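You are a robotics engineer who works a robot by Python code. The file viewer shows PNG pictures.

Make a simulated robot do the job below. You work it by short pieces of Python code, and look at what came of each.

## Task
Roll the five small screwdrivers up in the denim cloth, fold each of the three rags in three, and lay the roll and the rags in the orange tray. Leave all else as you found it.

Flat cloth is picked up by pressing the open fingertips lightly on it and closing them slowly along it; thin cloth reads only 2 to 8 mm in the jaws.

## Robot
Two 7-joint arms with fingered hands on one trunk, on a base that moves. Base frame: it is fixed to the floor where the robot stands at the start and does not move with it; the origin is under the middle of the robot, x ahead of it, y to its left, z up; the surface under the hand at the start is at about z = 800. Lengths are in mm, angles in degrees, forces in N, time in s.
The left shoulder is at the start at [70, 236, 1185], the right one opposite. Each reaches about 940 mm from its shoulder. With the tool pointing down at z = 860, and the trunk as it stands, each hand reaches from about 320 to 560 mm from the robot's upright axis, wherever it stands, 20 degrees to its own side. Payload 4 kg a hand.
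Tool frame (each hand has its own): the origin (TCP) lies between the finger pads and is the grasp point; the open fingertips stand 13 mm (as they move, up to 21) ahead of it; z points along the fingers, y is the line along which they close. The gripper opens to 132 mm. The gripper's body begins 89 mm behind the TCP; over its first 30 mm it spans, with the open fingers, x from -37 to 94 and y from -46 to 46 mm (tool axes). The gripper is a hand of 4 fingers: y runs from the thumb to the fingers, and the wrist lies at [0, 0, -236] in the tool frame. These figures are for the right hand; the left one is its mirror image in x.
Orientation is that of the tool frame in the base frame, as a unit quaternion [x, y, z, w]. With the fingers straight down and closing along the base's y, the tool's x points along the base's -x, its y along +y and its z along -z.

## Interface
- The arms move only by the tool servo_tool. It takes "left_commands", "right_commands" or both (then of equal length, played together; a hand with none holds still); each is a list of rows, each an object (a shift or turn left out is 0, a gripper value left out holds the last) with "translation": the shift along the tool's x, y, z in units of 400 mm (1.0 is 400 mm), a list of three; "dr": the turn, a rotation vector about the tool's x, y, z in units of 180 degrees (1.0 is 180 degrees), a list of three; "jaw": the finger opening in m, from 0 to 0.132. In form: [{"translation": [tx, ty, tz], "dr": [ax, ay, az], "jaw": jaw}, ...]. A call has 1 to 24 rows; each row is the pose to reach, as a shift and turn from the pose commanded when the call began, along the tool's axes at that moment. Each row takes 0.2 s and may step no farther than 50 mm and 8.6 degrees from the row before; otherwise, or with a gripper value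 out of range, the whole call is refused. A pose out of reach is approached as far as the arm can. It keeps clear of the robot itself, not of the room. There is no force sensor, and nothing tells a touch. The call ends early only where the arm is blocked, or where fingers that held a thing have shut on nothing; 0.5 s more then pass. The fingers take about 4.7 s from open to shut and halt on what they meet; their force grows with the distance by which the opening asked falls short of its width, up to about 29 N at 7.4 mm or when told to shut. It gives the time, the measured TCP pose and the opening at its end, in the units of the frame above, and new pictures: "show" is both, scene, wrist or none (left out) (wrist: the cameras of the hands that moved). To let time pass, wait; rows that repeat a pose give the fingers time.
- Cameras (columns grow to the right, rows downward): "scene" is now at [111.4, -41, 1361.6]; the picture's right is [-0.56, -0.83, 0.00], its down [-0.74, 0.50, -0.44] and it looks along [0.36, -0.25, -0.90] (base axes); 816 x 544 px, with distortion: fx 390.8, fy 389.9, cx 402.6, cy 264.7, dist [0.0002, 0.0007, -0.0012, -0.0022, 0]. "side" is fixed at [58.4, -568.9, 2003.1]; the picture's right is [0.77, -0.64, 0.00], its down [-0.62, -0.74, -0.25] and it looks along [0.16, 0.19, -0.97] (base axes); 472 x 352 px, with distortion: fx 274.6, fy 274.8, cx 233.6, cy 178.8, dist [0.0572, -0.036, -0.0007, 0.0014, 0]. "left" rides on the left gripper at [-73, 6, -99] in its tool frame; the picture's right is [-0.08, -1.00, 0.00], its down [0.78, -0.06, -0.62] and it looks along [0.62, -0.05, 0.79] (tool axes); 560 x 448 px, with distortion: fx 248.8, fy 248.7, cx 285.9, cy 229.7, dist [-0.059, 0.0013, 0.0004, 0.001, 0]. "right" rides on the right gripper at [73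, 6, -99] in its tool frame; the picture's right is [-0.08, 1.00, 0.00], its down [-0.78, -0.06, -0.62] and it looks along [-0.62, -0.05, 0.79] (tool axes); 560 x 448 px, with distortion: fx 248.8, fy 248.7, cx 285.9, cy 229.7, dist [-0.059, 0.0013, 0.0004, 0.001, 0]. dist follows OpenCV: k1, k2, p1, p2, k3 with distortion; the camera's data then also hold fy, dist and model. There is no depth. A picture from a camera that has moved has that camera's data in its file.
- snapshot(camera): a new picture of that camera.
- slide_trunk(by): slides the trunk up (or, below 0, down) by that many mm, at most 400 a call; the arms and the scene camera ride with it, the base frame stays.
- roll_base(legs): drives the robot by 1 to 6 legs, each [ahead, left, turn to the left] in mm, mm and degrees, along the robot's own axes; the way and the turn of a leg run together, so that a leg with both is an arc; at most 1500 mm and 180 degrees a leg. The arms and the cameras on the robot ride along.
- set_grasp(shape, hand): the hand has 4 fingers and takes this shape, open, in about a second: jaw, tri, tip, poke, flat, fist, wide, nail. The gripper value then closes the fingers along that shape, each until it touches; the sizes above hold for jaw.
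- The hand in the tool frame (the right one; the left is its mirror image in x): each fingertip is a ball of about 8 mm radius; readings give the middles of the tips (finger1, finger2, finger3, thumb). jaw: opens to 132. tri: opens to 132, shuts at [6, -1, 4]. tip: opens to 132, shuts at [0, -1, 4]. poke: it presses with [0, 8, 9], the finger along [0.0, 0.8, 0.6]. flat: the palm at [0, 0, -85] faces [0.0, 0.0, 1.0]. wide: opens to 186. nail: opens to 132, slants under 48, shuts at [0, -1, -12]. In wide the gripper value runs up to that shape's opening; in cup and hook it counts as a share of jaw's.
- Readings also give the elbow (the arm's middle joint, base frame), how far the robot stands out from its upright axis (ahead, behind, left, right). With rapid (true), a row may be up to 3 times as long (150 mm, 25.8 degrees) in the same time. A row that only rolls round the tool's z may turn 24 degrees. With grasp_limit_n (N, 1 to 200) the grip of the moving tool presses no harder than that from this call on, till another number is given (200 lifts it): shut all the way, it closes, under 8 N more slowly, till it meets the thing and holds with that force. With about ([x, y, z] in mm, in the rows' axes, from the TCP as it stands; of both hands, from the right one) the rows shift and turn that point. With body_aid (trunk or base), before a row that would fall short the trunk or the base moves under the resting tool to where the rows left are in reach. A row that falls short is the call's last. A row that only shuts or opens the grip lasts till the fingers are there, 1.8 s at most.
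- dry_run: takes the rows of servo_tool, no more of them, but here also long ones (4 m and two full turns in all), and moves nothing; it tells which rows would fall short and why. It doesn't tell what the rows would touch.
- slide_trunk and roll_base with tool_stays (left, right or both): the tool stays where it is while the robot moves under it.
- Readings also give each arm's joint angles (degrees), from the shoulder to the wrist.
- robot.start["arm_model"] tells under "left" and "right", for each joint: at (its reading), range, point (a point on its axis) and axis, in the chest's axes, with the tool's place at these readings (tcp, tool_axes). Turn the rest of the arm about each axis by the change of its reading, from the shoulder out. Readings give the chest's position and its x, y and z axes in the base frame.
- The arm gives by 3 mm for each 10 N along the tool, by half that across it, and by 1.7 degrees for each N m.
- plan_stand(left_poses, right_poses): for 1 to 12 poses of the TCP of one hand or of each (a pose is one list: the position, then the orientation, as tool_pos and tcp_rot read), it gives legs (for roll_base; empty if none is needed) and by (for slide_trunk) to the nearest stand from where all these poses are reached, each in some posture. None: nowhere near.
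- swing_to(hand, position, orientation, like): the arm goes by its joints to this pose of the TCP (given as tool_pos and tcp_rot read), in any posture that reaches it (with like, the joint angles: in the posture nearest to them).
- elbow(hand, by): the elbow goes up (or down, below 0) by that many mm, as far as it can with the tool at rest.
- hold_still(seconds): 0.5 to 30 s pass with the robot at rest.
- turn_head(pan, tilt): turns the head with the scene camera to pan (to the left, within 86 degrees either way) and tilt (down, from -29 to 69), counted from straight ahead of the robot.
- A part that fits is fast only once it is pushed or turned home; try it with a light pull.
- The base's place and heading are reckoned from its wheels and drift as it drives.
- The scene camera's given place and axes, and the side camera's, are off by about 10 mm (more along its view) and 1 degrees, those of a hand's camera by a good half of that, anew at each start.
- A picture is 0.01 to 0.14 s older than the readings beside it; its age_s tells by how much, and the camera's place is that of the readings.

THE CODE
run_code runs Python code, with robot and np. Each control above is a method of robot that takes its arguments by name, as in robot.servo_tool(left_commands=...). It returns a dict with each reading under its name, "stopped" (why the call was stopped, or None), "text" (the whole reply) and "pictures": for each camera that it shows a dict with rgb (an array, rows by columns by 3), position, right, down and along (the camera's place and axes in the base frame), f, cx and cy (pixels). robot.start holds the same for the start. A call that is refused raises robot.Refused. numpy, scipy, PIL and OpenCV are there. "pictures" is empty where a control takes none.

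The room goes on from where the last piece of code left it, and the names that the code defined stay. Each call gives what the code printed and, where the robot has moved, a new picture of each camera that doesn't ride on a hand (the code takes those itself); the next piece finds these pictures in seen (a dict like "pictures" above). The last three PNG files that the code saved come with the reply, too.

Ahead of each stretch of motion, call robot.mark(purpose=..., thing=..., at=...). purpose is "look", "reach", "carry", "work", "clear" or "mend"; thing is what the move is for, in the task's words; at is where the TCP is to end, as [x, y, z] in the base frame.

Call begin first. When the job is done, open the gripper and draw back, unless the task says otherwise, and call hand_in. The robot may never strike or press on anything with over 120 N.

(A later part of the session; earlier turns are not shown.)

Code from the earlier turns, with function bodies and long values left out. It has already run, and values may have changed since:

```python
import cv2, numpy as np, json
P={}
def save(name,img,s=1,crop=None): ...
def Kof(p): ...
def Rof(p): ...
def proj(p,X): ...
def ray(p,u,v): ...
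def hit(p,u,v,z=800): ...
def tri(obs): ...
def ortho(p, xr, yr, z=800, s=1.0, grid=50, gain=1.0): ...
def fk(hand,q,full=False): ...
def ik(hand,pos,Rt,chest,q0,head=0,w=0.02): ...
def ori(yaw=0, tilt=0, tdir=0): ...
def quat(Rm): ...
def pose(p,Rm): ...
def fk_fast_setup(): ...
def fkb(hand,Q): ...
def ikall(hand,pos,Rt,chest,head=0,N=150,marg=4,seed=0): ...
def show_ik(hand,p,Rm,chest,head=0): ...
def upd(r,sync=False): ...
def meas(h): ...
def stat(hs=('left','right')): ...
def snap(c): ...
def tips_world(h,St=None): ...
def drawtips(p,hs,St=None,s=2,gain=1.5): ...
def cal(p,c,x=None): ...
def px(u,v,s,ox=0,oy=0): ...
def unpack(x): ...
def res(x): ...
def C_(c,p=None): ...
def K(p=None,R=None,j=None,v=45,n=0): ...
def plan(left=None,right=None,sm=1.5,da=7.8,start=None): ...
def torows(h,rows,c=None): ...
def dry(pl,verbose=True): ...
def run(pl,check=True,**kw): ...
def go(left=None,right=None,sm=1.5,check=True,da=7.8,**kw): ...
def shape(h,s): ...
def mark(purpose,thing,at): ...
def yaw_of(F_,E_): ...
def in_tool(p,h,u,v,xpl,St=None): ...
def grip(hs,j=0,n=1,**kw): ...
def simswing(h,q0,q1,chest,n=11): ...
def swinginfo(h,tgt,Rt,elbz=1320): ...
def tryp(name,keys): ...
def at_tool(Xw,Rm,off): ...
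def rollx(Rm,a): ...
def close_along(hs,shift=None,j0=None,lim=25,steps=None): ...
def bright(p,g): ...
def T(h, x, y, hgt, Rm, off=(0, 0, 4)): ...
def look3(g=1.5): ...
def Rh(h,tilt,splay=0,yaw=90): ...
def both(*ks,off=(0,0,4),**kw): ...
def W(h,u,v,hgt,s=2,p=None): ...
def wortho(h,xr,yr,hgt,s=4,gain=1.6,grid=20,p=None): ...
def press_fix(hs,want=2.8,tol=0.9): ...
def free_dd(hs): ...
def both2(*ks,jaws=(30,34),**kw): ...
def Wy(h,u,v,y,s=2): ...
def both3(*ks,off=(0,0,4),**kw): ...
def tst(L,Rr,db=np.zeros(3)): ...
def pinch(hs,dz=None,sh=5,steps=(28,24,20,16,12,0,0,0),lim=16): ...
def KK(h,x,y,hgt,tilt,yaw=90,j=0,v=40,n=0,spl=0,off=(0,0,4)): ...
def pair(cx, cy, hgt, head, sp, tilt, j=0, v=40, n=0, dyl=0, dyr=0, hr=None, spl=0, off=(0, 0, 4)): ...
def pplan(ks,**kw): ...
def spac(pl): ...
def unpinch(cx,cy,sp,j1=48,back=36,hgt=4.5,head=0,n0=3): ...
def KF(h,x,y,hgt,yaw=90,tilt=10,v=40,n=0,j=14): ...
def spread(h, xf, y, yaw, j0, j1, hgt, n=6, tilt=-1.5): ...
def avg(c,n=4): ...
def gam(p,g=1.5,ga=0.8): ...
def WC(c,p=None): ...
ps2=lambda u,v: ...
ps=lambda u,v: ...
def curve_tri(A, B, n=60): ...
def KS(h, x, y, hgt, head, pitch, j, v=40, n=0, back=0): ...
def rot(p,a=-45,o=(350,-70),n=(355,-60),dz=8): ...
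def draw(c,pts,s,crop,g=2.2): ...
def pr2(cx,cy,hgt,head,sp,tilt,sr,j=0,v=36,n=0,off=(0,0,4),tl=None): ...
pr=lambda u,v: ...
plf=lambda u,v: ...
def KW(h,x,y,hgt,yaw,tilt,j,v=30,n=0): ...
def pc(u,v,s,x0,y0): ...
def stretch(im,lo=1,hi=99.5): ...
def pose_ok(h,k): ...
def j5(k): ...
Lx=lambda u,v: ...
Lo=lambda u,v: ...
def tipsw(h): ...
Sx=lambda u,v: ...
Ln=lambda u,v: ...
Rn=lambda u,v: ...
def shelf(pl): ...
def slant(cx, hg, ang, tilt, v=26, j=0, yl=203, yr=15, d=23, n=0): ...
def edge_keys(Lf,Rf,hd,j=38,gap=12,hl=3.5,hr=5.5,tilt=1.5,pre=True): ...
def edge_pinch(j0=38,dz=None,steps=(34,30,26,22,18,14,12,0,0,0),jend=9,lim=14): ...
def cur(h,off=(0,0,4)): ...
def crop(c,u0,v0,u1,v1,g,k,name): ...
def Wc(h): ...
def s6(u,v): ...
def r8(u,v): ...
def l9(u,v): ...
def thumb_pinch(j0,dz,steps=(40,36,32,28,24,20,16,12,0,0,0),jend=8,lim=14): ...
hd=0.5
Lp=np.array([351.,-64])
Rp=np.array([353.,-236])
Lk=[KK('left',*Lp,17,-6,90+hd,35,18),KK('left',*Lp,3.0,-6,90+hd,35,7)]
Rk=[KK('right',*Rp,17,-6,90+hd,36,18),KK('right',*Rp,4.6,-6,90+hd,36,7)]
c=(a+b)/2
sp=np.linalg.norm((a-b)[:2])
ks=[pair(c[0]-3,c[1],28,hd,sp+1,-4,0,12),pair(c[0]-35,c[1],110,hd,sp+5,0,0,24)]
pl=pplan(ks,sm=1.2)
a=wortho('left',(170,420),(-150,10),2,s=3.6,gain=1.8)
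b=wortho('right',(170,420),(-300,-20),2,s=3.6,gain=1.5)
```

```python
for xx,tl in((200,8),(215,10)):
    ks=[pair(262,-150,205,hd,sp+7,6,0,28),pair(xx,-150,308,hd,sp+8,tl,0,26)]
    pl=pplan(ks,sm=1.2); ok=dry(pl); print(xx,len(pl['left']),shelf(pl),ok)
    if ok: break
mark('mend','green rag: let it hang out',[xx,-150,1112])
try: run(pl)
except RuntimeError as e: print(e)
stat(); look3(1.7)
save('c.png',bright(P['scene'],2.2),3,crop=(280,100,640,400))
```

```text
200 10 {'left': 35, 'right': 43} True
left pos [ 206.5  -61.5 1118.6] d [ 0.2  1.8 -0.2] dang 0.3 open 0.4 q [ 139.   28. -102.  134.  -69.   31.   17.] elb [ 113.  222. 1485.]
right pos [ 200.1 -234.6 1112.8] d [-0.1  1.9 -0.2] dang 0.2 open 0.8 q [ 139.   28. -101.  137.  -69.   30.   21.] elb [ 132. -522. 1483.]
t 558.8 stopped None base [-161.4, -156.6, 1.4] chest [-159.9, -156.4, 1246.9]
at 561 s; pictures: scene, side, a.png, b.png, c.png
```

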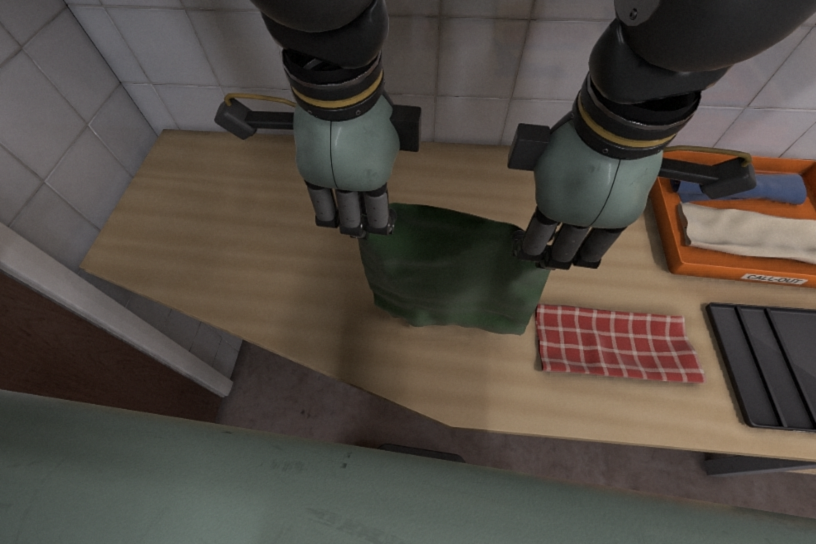

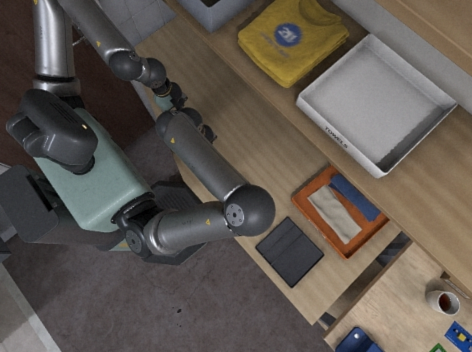

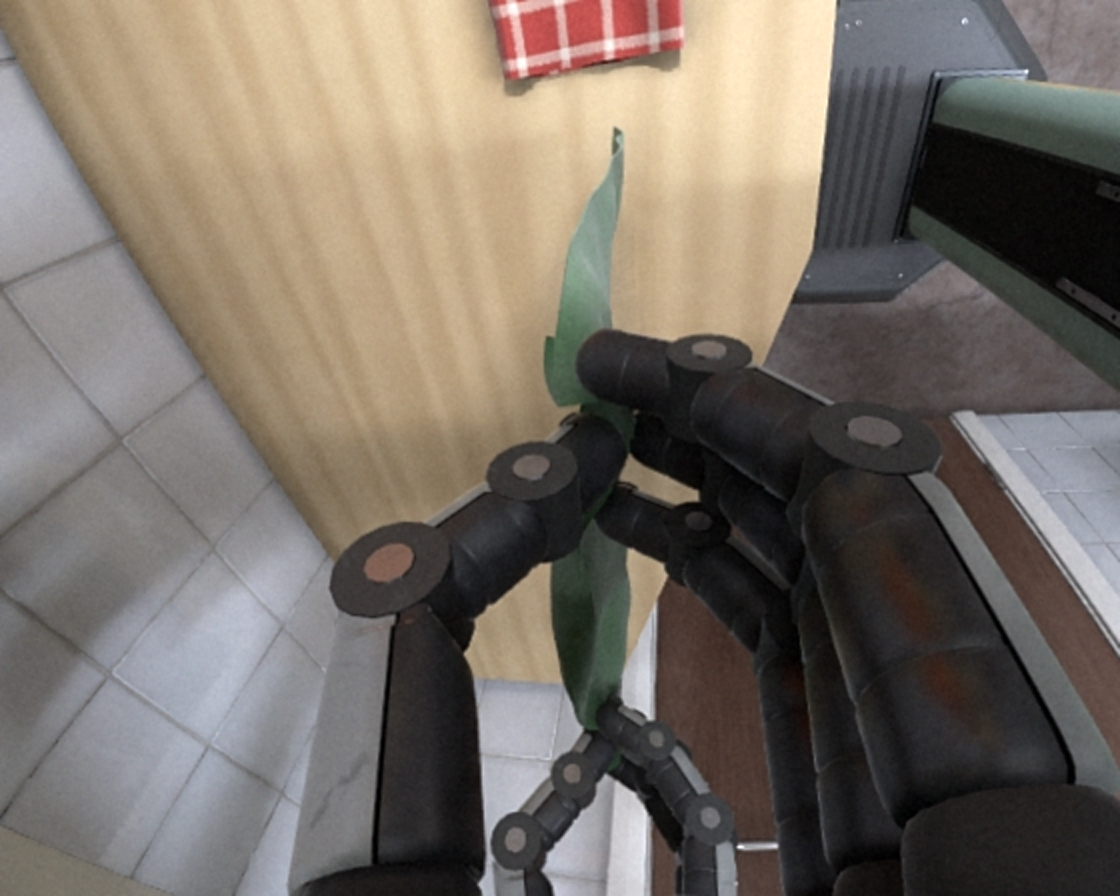

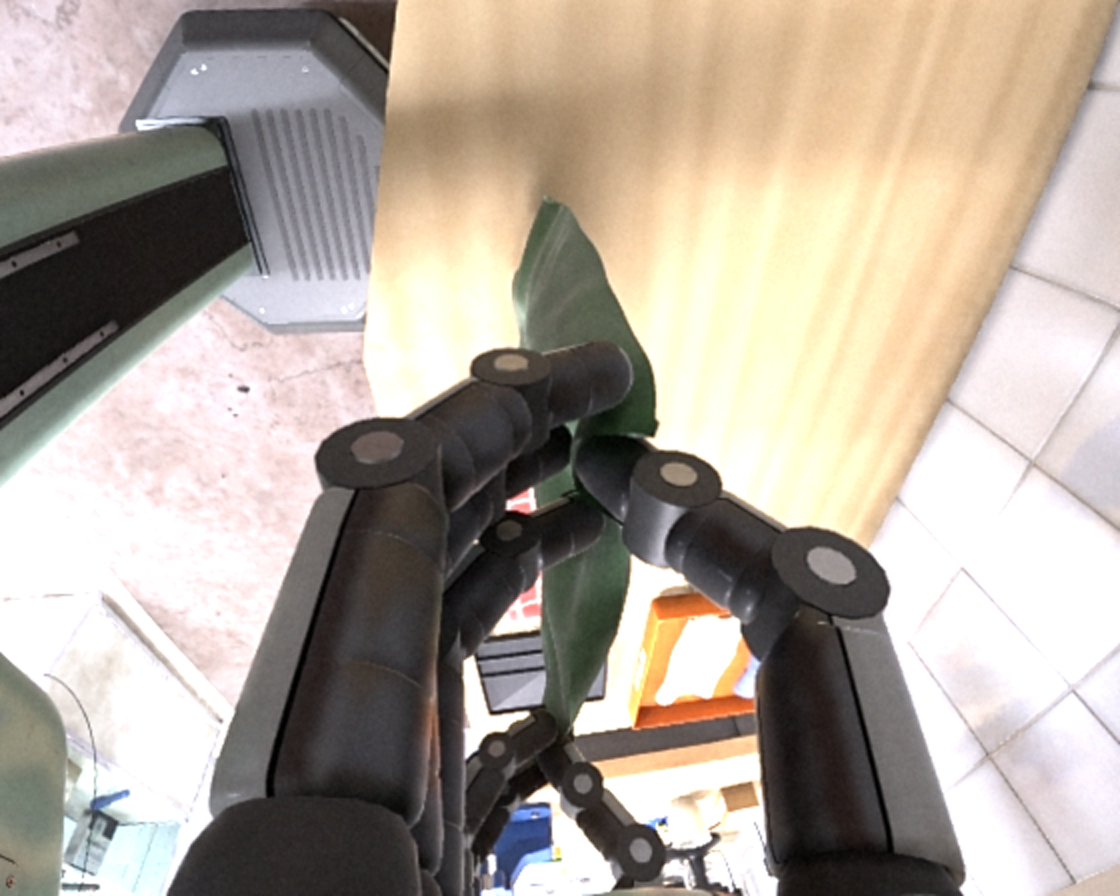

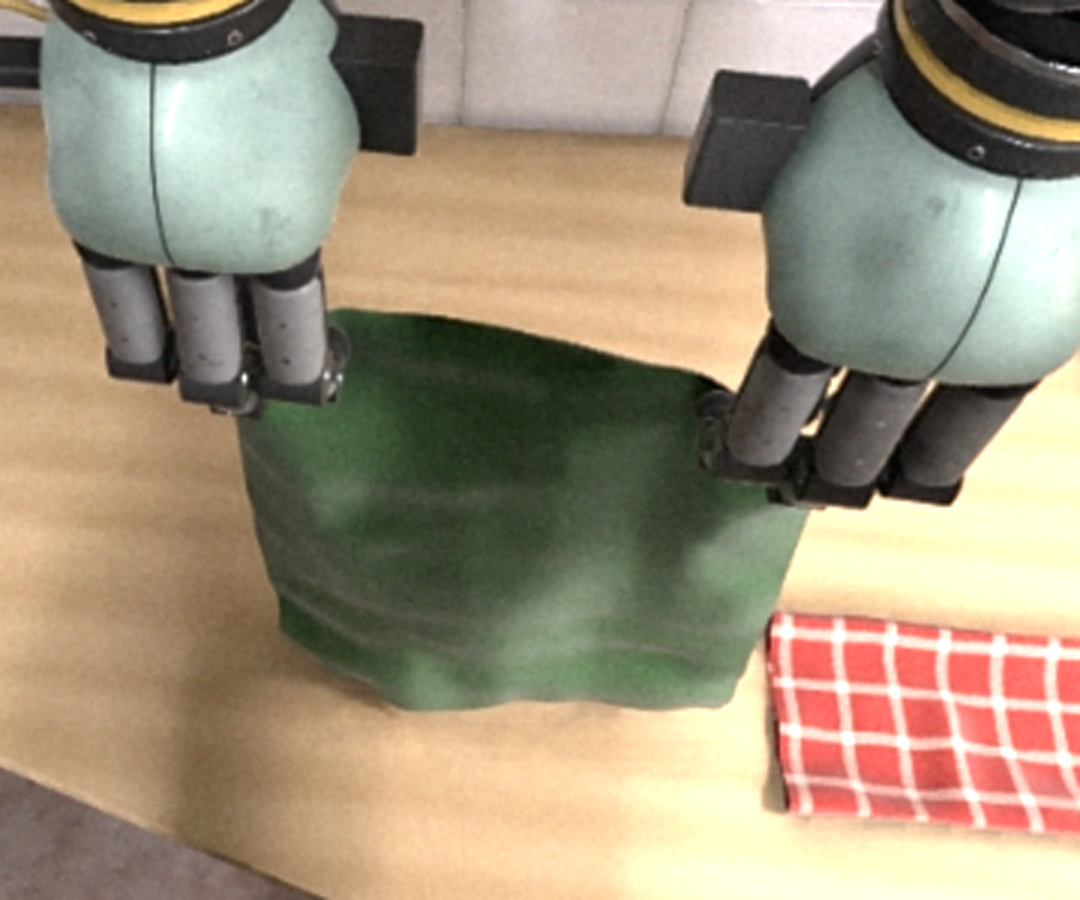

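```python
sc=C_('scene')
for uv in((423.3,337.3),(523,335),(373.5,310)):
    print([hit(sc,*uv,z).round() for z in(805,830,860,900)])
print(tri([(sc,523,335),(Wc('right'),309,64)]),tri([(sc,373.5,310),(Wc('left'),272.5,99)]))
spg=sp+8
def laykeys(x0,x1,te):
    f=lambda x:x0+(x-210)*(x1-x0)/(492-210)
    return [pair(f(210),-150,292,hd,spg,9,0,14),pair(f(250),-150,266,hd,spg,12,0,16),pair(f(325),-150,200,hd,spg,16,0,26),pair(f(400),-150,122,hd,spg,12,0,28),pair(f(462),-150,52,hd,spg,4,0,24),pair(f(492),-150,12,hd,spg-2,te,0,14)]
for te in(-3.5,0):
    pl=pplan(laykeys(210,492,te),sm=1.5); print(te,len(pl['left']),shelf(pl))
    try:
        r=robot.dry_run(**{h+'_commands':torows(h,[pl[h][i] for i in range(0,len(pl[h]))][-24:]) for h in pl}); print(r['text'][:400])
    except Exception as e: print(e)
```

```text
[array([ 202., -128.,  805.]), array([ 193., -128.,  830.]), array([ 181., -129.,  860.]), array([ 166., -130.,  900.])]
[array([ 232., -290.,  805.]), array([ 222., -284.,  830.]), array([ 209., -277.,  860.]), array([ 191., -268.,  900.])]
[array([238., -36., 805.]), array([227., -40., 830.]), array([214., -45., 860.]), array([196., -52., 900.])]
(array([ 215.4, -283.4,  841. ]), array([2.1, 2.1])) (array([211. , -44.9, 863.4]), array([1.5, 1.5]))
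-3.5 21 {'left': 27, 'right': 36}
every row is in reach
left fingertips at the last pose, as now bent (base frame): [[497.0, -40.0, 820.0], [486.0, -63.0, 818.0], [496.0, -86.0, 820.0], [504.0, -63.0, 821.0]]
right fingertips at the last pose, as now bent (base frame): [[491.0, -257.0, 816.0], [480.0, -234.0, 812.0], [490.0, -211.0, 815.0], [498.0, -233.0, 816.0]]
0 21 {'left': 27, 'right': 36}
every row is in reach
left fingertips at the last pose, as now bent (base frame): [[497.0, -40.0, 820.0], [486.0, -63.0, 817.0], [496.0, -86.0, 820.0], [504.0, -63.0, 822.0]]
right fingertips at the last pose, as now bent (base frame): [[491.0, -257.0, 816.0], [480.0, -234.0, 812.0], [490.0, -211.0, 815.0], [498.0, -233.0, 817.0]]
at 563 s; pictures: scene, side
```

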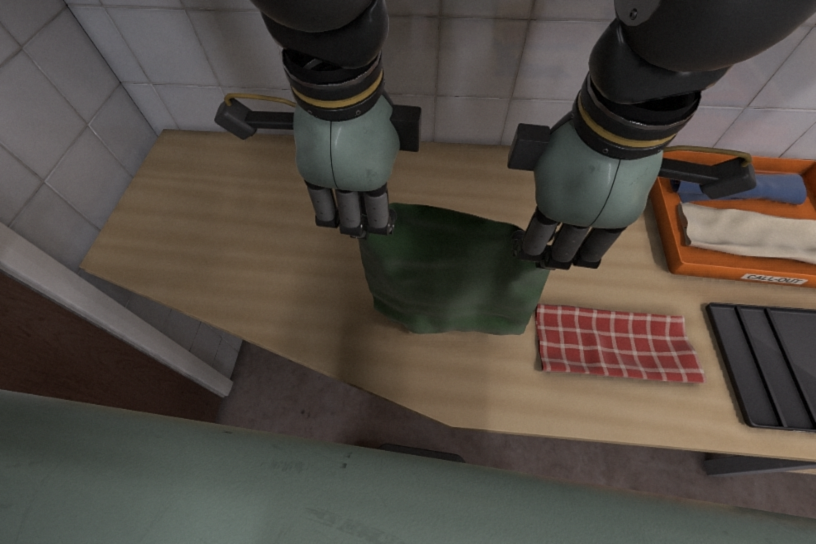

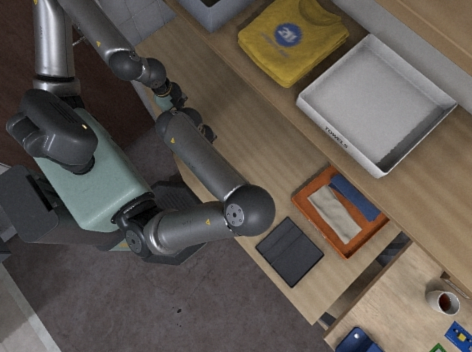

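```python
ks=[pair(210,-148,294,hd,spg,11,0,14),pair(262,-146,270,hd,spg,18,0,16),pair(336,-145,208,hd,spg,23,0,24),pair(412,-145,128,hd,spg,19,0,28),pair(472,-145,55,hd,spg,8,0,24),pair(500,-145,12,hd,spg-2,-3.5,0,14)]
pl=pplan(ks,sm=1.5); print(len(pl['left']),shelf(pl),dry(pl))
mark('mend','green rag: lay it flat',[500,-145,816])
try: run(pl)
except RuntimeError as e: print(e)
stat(); look3(1.7)
save('c.png',ortho(C_('scene'),(140,580),(-350,40),z=806,s=2.3,gain=1.8))
```

```text
22 {'left': 46, 'right': 54} True
left pos [506.9 -58.7 822.8] d [-0.2  0.6  0. ] dang 0.5 open 0.4 q [  89.   -7. -135.   34.  -63.   38.  -42.] elb [ 245.   26. 1221.]
right pos [ 500.8 -229.2  817.6] d [-0.2  1.3  0.6] dang 0.2 open 0.4 q [  90.   -3. -130.   40.  -64.   31.  -40.] elb [ 257. -341. 1226.]
t 568.2 stopped None base [-161.4, -156.6, 1.4] chest [-157.1, -156.5, 1246.8]
at 568 s; pictures: scene, side, a.png, b.png, c.png
```

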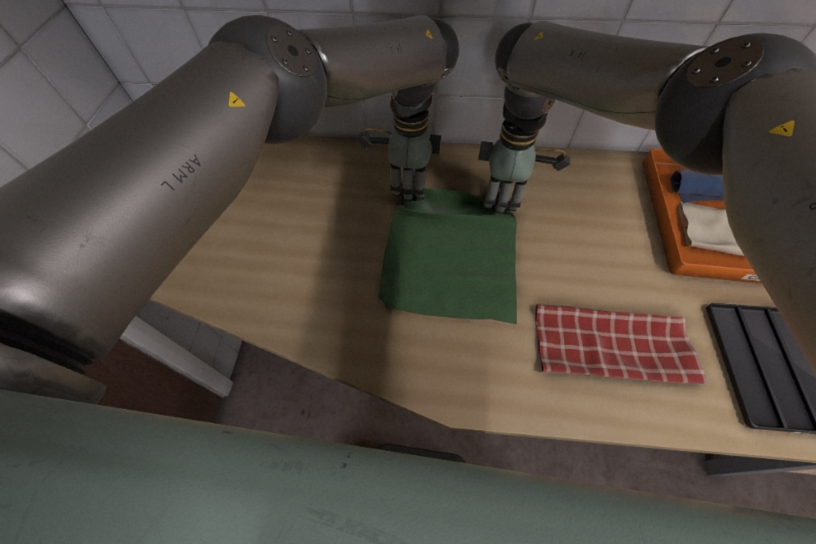

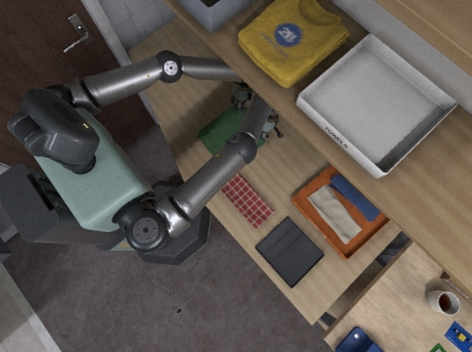

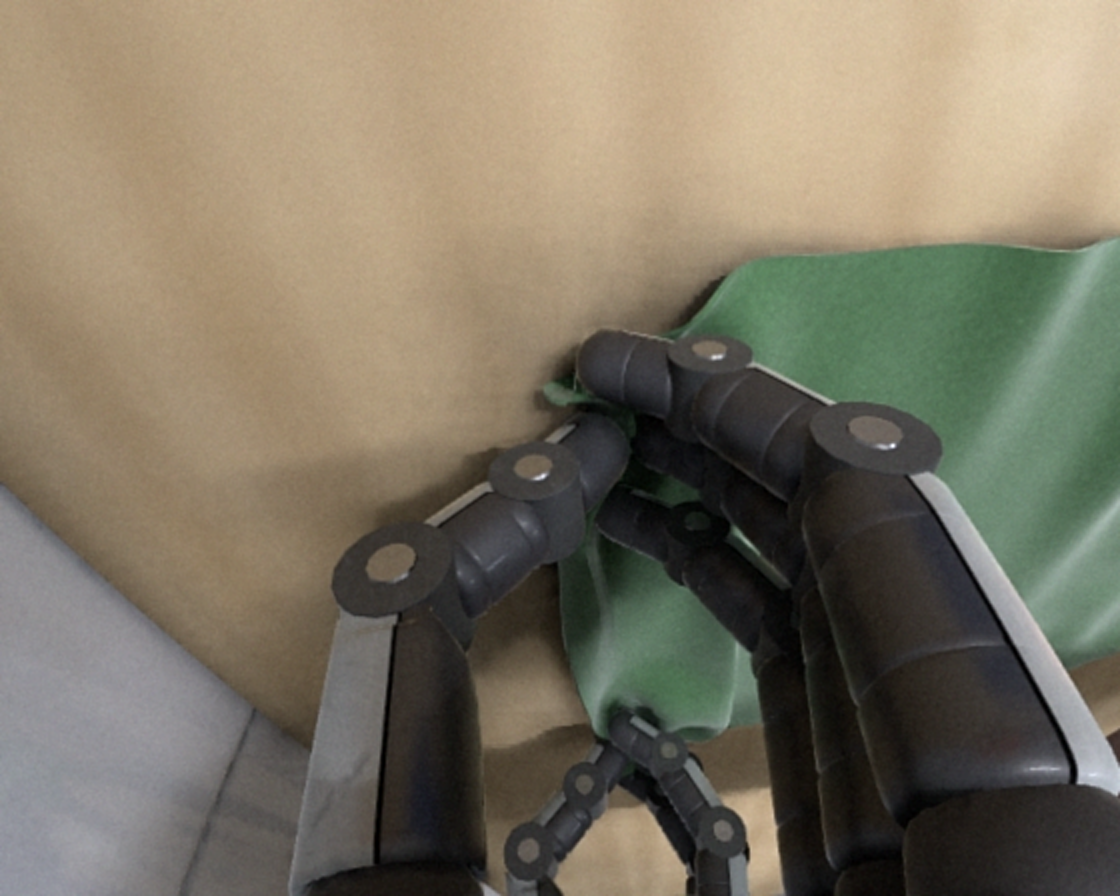

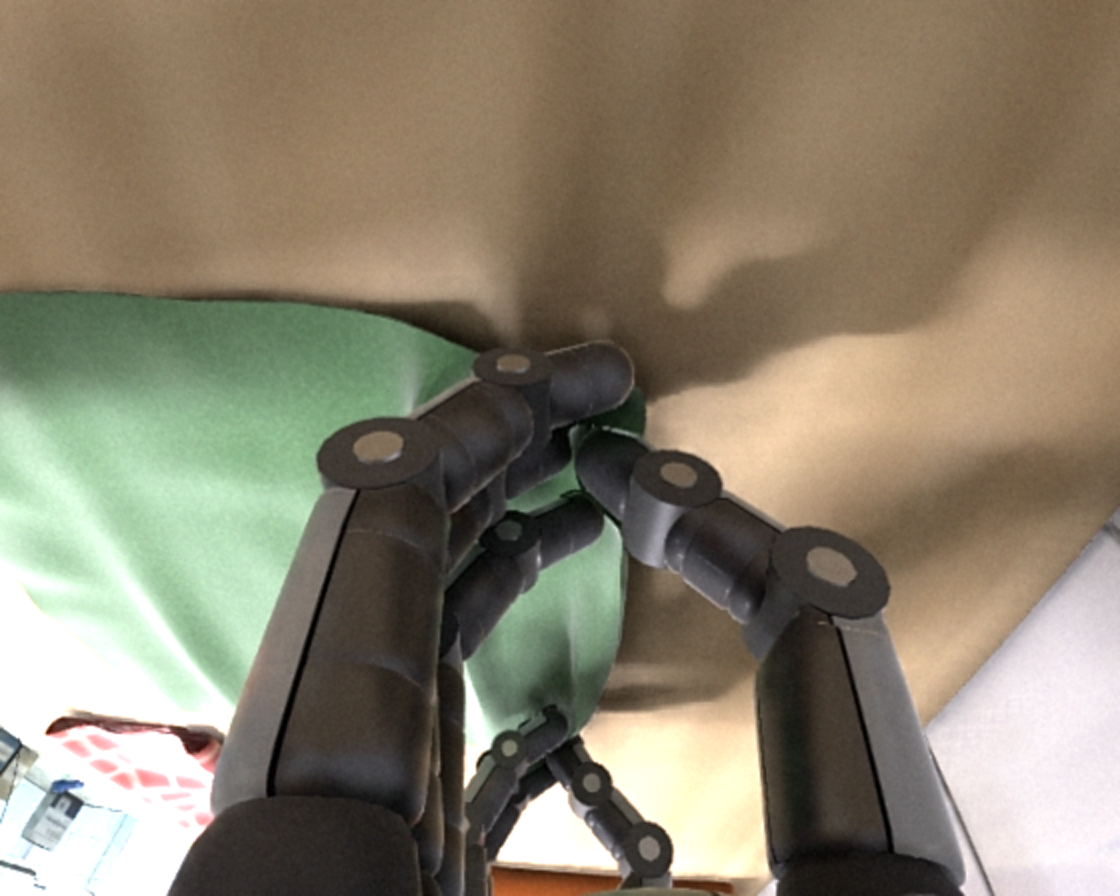

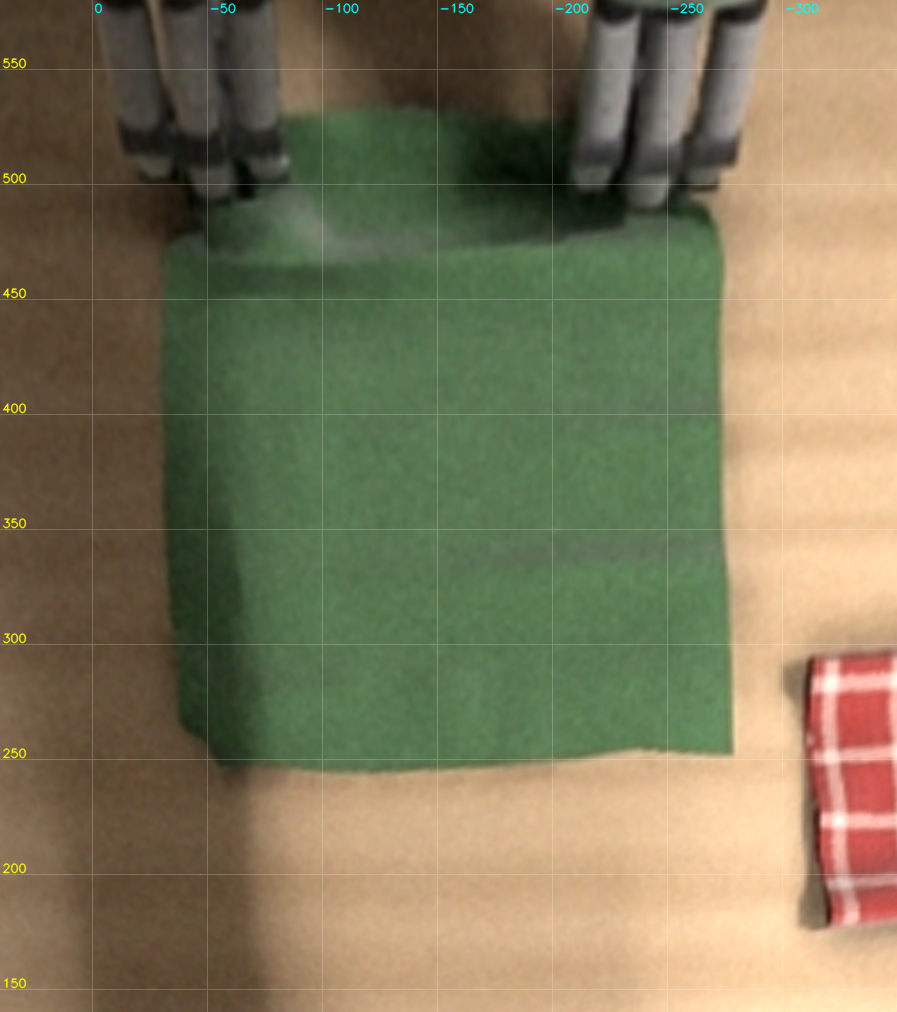

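```python
def sweepkeys(x0,adv,js=(14,20,26,32,38,44,48)):
    ks=[pair(x0,-145,3.2,hd,spg-2,-3.5,0,7,hr=4.8)]
    for i,j in enumerate(js): ks.append(pair(x0+adv*(i+1)/len(js),-145,2.6,hd,spg-2,-3.5,j,30,1,hr=4.1))
    return ks
for adv in(20,14,8,0):
    pl=pplan(sweepkeys(500,adv),sm=0.8); print(adv,dry(pl))
```

```text
DRY 10 left hand would fall short: row 7, 8, 9, 10 (row 7: the arm would meet the other arm; short by 3.0 mm and 0.0 degrees; another posture of the arm reaches the last pose; with body_aid the robot looks for a place from which the rows are in reach)
left fingertips at the last pose, as now bent (base frame): [[526.0, -35.0, 811.0], [514.0, -59.0, 808.0], [524.0, -81.0, 810.0], [532.0, -58.0, 812.0]]
right fingertips at the last pose, as now bent (base frame): [[520.0, -252.0, 808.0], [508.0, -229.0, 804.0], [518.0, -206.0, 807.0], [526.0, -229.0, 808.0]]
20 False
DRY 10 left hand would fall short: row 10 (row 10: joint 3 at its end (1 is at the shoulder); short by 4.0 mm and 0.0 degrees; another posture of the arm reaches the last pose; with body_aid the robot looks for a place from which the rows are in reach)
left fingertips at the last pose, as now bent (base frame): [[520.0, -35.0, 811.0], [508.0, -58.0, 808.0], [518.0, -81.0, 811.0], [526.0, -58.0, 812.0]]
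right fingertips at the last pose, as now bent (base frame): [[514.0, -252.0, 808.0], [502.0, -229.0, 804.0], [512.0, -206.0, 807.0], [520.0, -228.0, 808.0]]
14 False
8 True
0 True
at 568 s; pictures: scene, side
```

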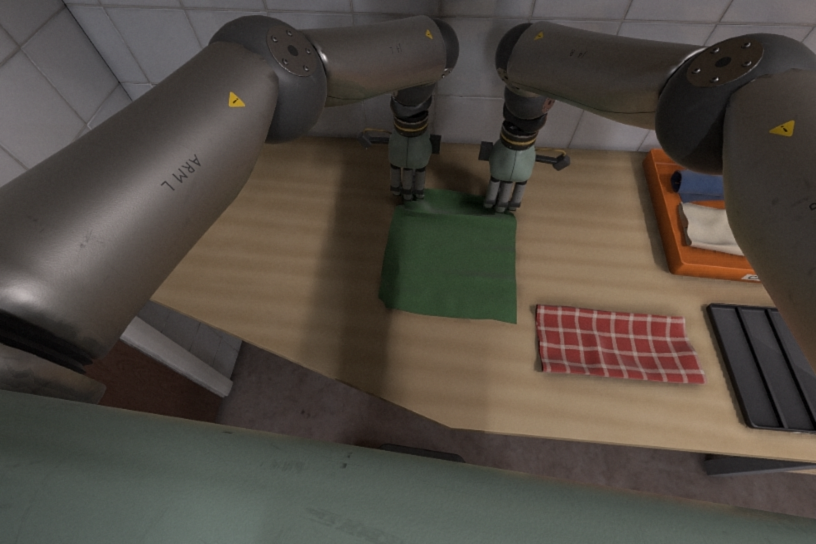

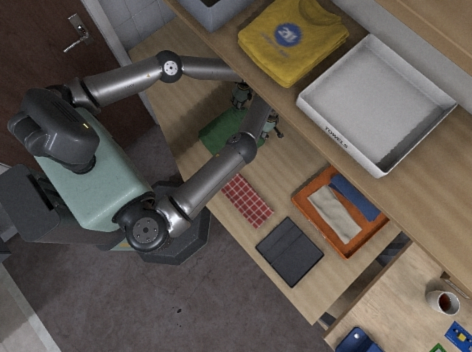

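```python
s_=spg-2
ks=[pair(500,-145,12,hd,s_,-3.5,14,10,2.5),pair(501,-145,3.4,hd,s_,-3.5,18,8,1,hr=5.0)]
for i,j in enumerate((24,30,36,42,46)): ks.append(pair(501+(i+1)*1.0,-145,2.6,hd,s_,-3.5,j,30,1,hr=4.1))
ks+=[pair(500,-145,30,hd,s_,-1,44,16),pair(352,-152,32,1.5,180,-3.5,44,36)]
pl=pplan(ks,sm=0.8); print(len(pl['left']),dry(pl))
mark('mend','green rag: let go and reach for the third line',[352,-152,836])
try: run(pl)
except RuntimeError as e: print(e)
stat(); look3(1.7)
a=wortho('left',(220,580),(-150,0),2,s=2.8,gain=1.8); b=wortho('right',(220,580),(-310,-150),2,s=2.8,gain=1.5)
save('c.png',np.hstack([a,b]))
```

```text
16 True
STOPPED time_s: 572.6
left_tool_pos: [461.0, -59.1, 840.6]
left_tcp_rot: [0.712, -0.702, -0.01, 0.01]
left_opening: 44.5
left_shape: jaw
left_fingertips: [[-22.7, 29.9, 5.1], [-0.1, 30.1, 5.2], [22.9, 29.6, 5.5], [0.1, -31.8, 4.3]]
left_joint angles: [93.5, 7.2, -118.1, 61.6, -67.5, 17.0, -34.1]
left_elbow: [249.1, 105.2, 1253.0]
right_tool_pos: [456.0, -231.3, 835.6]
right_tcp_rot: [0.711, -0.703, -0.01, 0.01]
right_opening: 43.3
right_shape: jaw
right_fingertips: [[23.4, 29.9, 5.2], [0.0, 29.9, 5.3], [-24.1, 29.3, 6.3], [-0.8, -30.8, 4.5]]
right_joint angles: [94.3, 9.2, -119.5, 65.9, -65.6, 16.4, -30.5]
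right_elbow: [261.0, -410.0, 1257.0]
left joints allow a turn about the tool's z of: [150.0, -220.0]
right joints allow a turn about the tool's z of: [210.0, -160.0]
trunk travel left (down, up): [-726.0, 214.0]
robot x, y, heading: [-161.4, -156.6, 1.4]
stands out: [700.0, 290.0, 340.0, 350.0]
chest position: [-156.7, -156.4, 1246.7]
chest axes: [[0.9997, 0.0243, -0.0052], [-0.0243, 0.9997, 0.0], [0.0052, 0.0001, 1.0]]
head pan, tilt: [8.0, 57.9]
stopped in row 13 (right hand): the held thing left the tool; the commanded pose is now the measured one
stopped
left pos [461.  -59.1 840.6] d [0. 0. 0.] dang 0.0 open 44.5 q [  94.    7. -118.   62.  -68.   17.  -34.] elb [ 249.  105. 1253.]
right pos [ 456.  -231.3  835.6] d [0. 0. 0.] dang 0.0 open 43.3 q [  94.    9. -120.   66.  -66.   16.  -30.] elb [ 261. -410. 1257.]
t 572.6 stopped stopped in row 13 (right hand): the held thing left the tool; the commanded pose is now the measured one base [-161.4, -156.6, 1.4] chest [-156.7, -156.4, 1246.7]
at 573 s; pictures: scene, side, a.png, b.png, c.png
```

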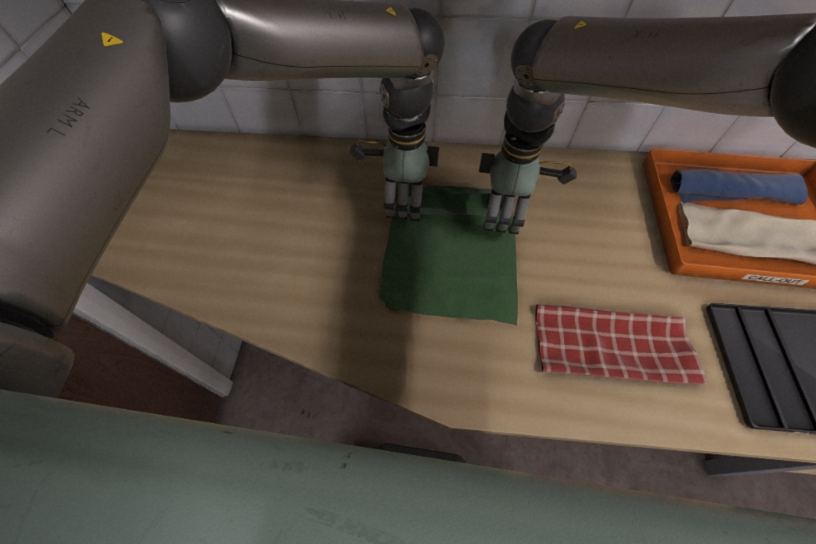

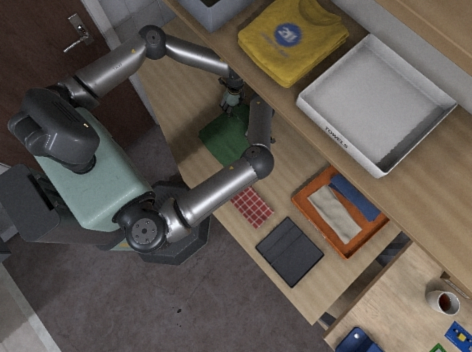

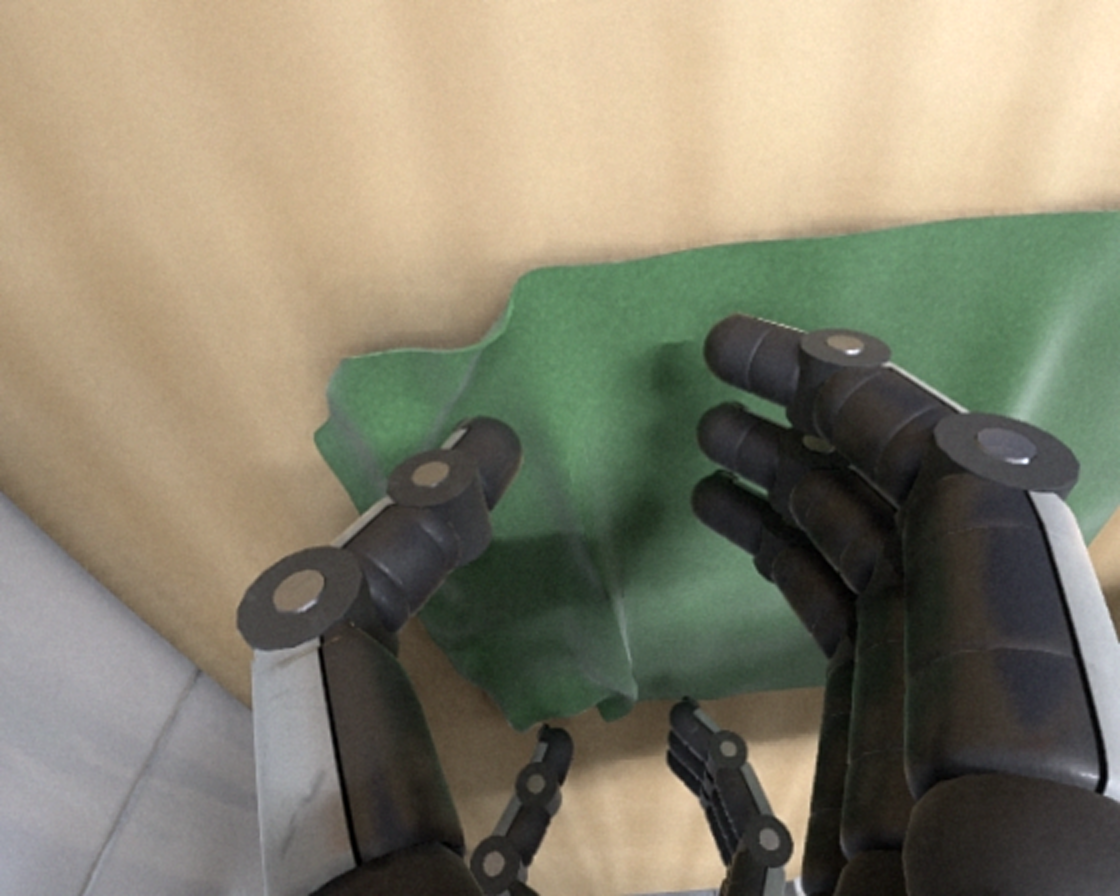

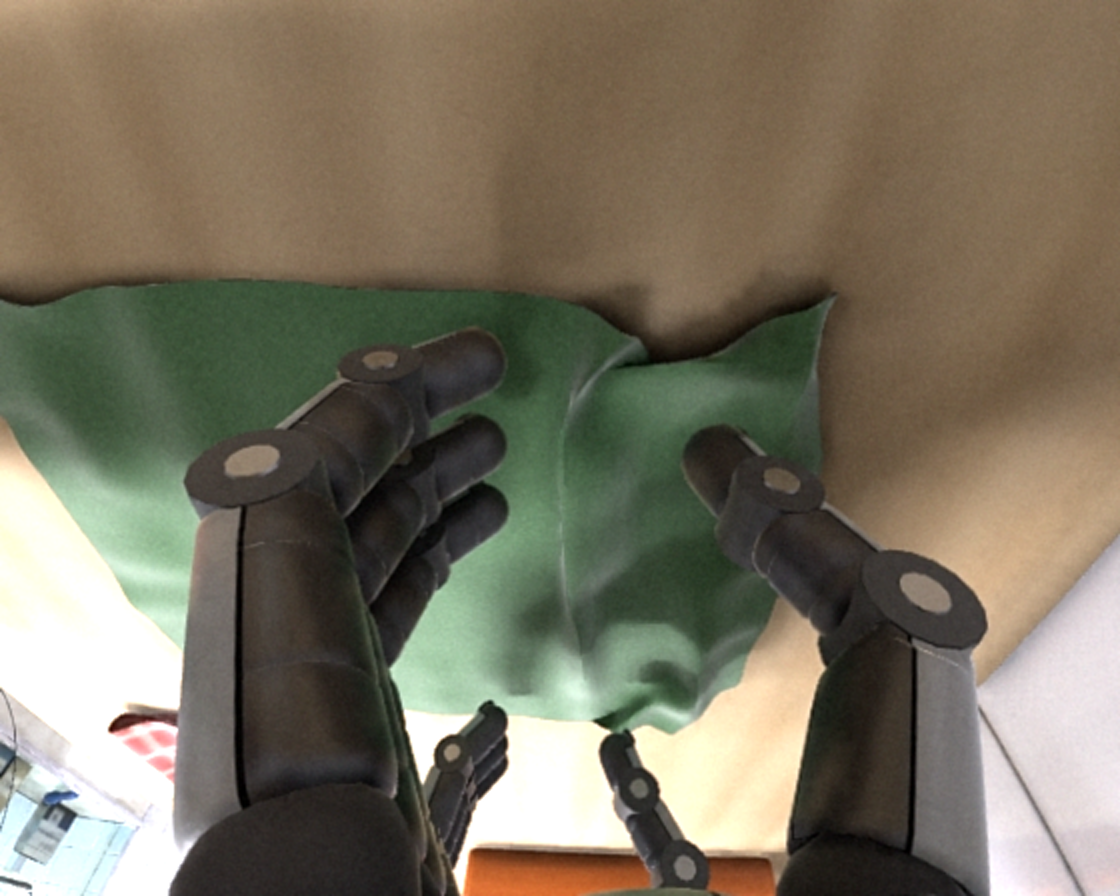

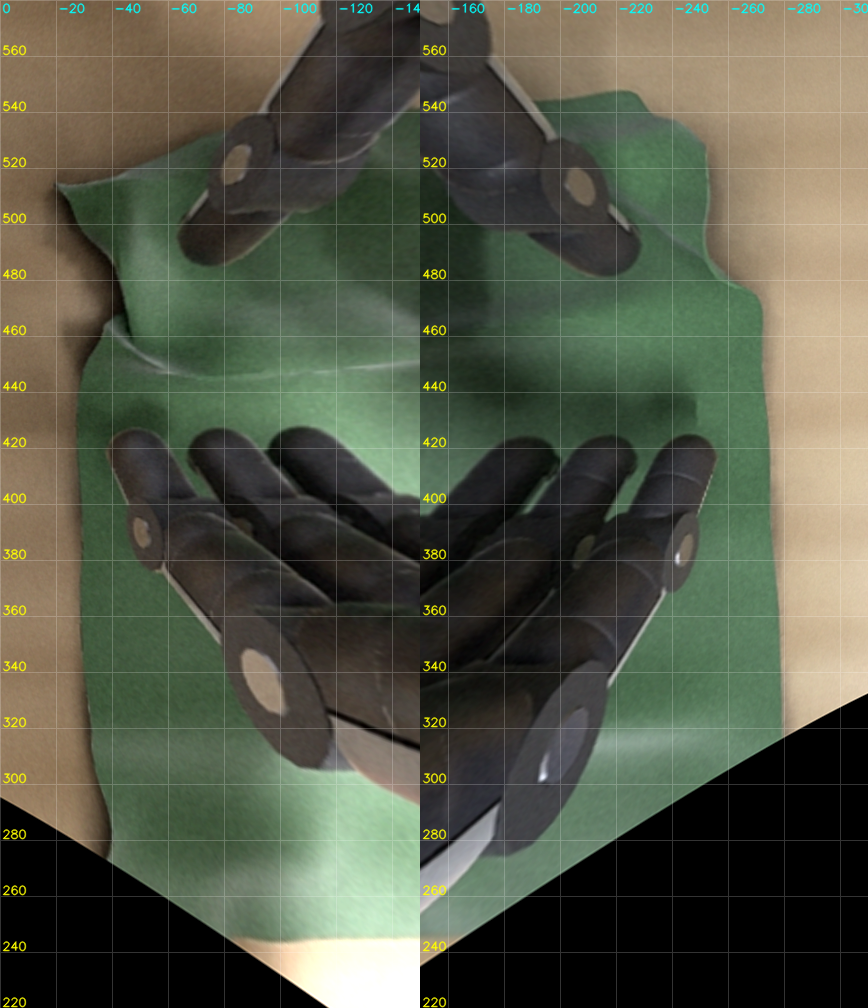

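```python
hd=1.6
Lp=np.array([349.,-62]); Rp=np.array([354.,-243])
Lk=[KK('left',*(Lp+[4,0]),24,-3.5,90+hd,44,34),KK('left',*Lp,14,-3.5,90+hd,44,12),KK('left',*Lp,2.0,-3.5,90+hd,44,7)]
Rk=[KK('right',*(Rp+[4,0]),24,-3.5,90+hd,44,34),KK('right',*Rp,15,-3.5,90+hd,44,12),KK('right',*Rp,3.5,-3.5,90+hd,44,7)]
pl=plan(Lk,Rk,sm=1.0); print(len(pl['left']),spac(pl),dry(pl))
mark('mend','green rag: pinch the third line',[351,-152,808])
try:
    run(pl); print(tipsw('left').round(),tipsw('right').round())
except RuntimeError as e: print(e)
stat(); look3(1.7)
a=wortho('left',(220,480),(-150,0),2,s=3.4,gain=1.8); b=wortho('right',(220,480),(-310,-150),2,s=3.4,gain=1.5)
save('c.png',np.hstack([a,b]))
```

```text
7 [179, 180, 180, 181, 181, 181, 181] True
[[318. -41. 811.]
 [319. -63. 811.]
 [320. -86. 811.]
 [380. -61. 810.]] [[ 325. -267.  813.]
 [ 324. -244.  813.]
 [ 324. -220.  812.]
 [ 385. -242.  812.]]
left pos [357.3 -65.4 817.5] d [ 0.4 -0.1  4.7] dang 0.9 open 44.5 q [  91.   17. -113.   88.  -68.    4.  -19.] elb [ 240.  163. 1241.]
right pos [ 354.6 -239.6  813.8] d [ 0.4 -0.1  5.3] dang 0.8 open 43.3 q [  92.   19. -116.   91.  -66.    4.  -19.] elb [ 252. -470. 1248.]
t 574.5 stopped None base [-161.4, -156.6, 1.4] chest [-160.0, -156.3, 1247.1]
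at 574 s; pictures: scene, side, a.png, b.png, c.png
```

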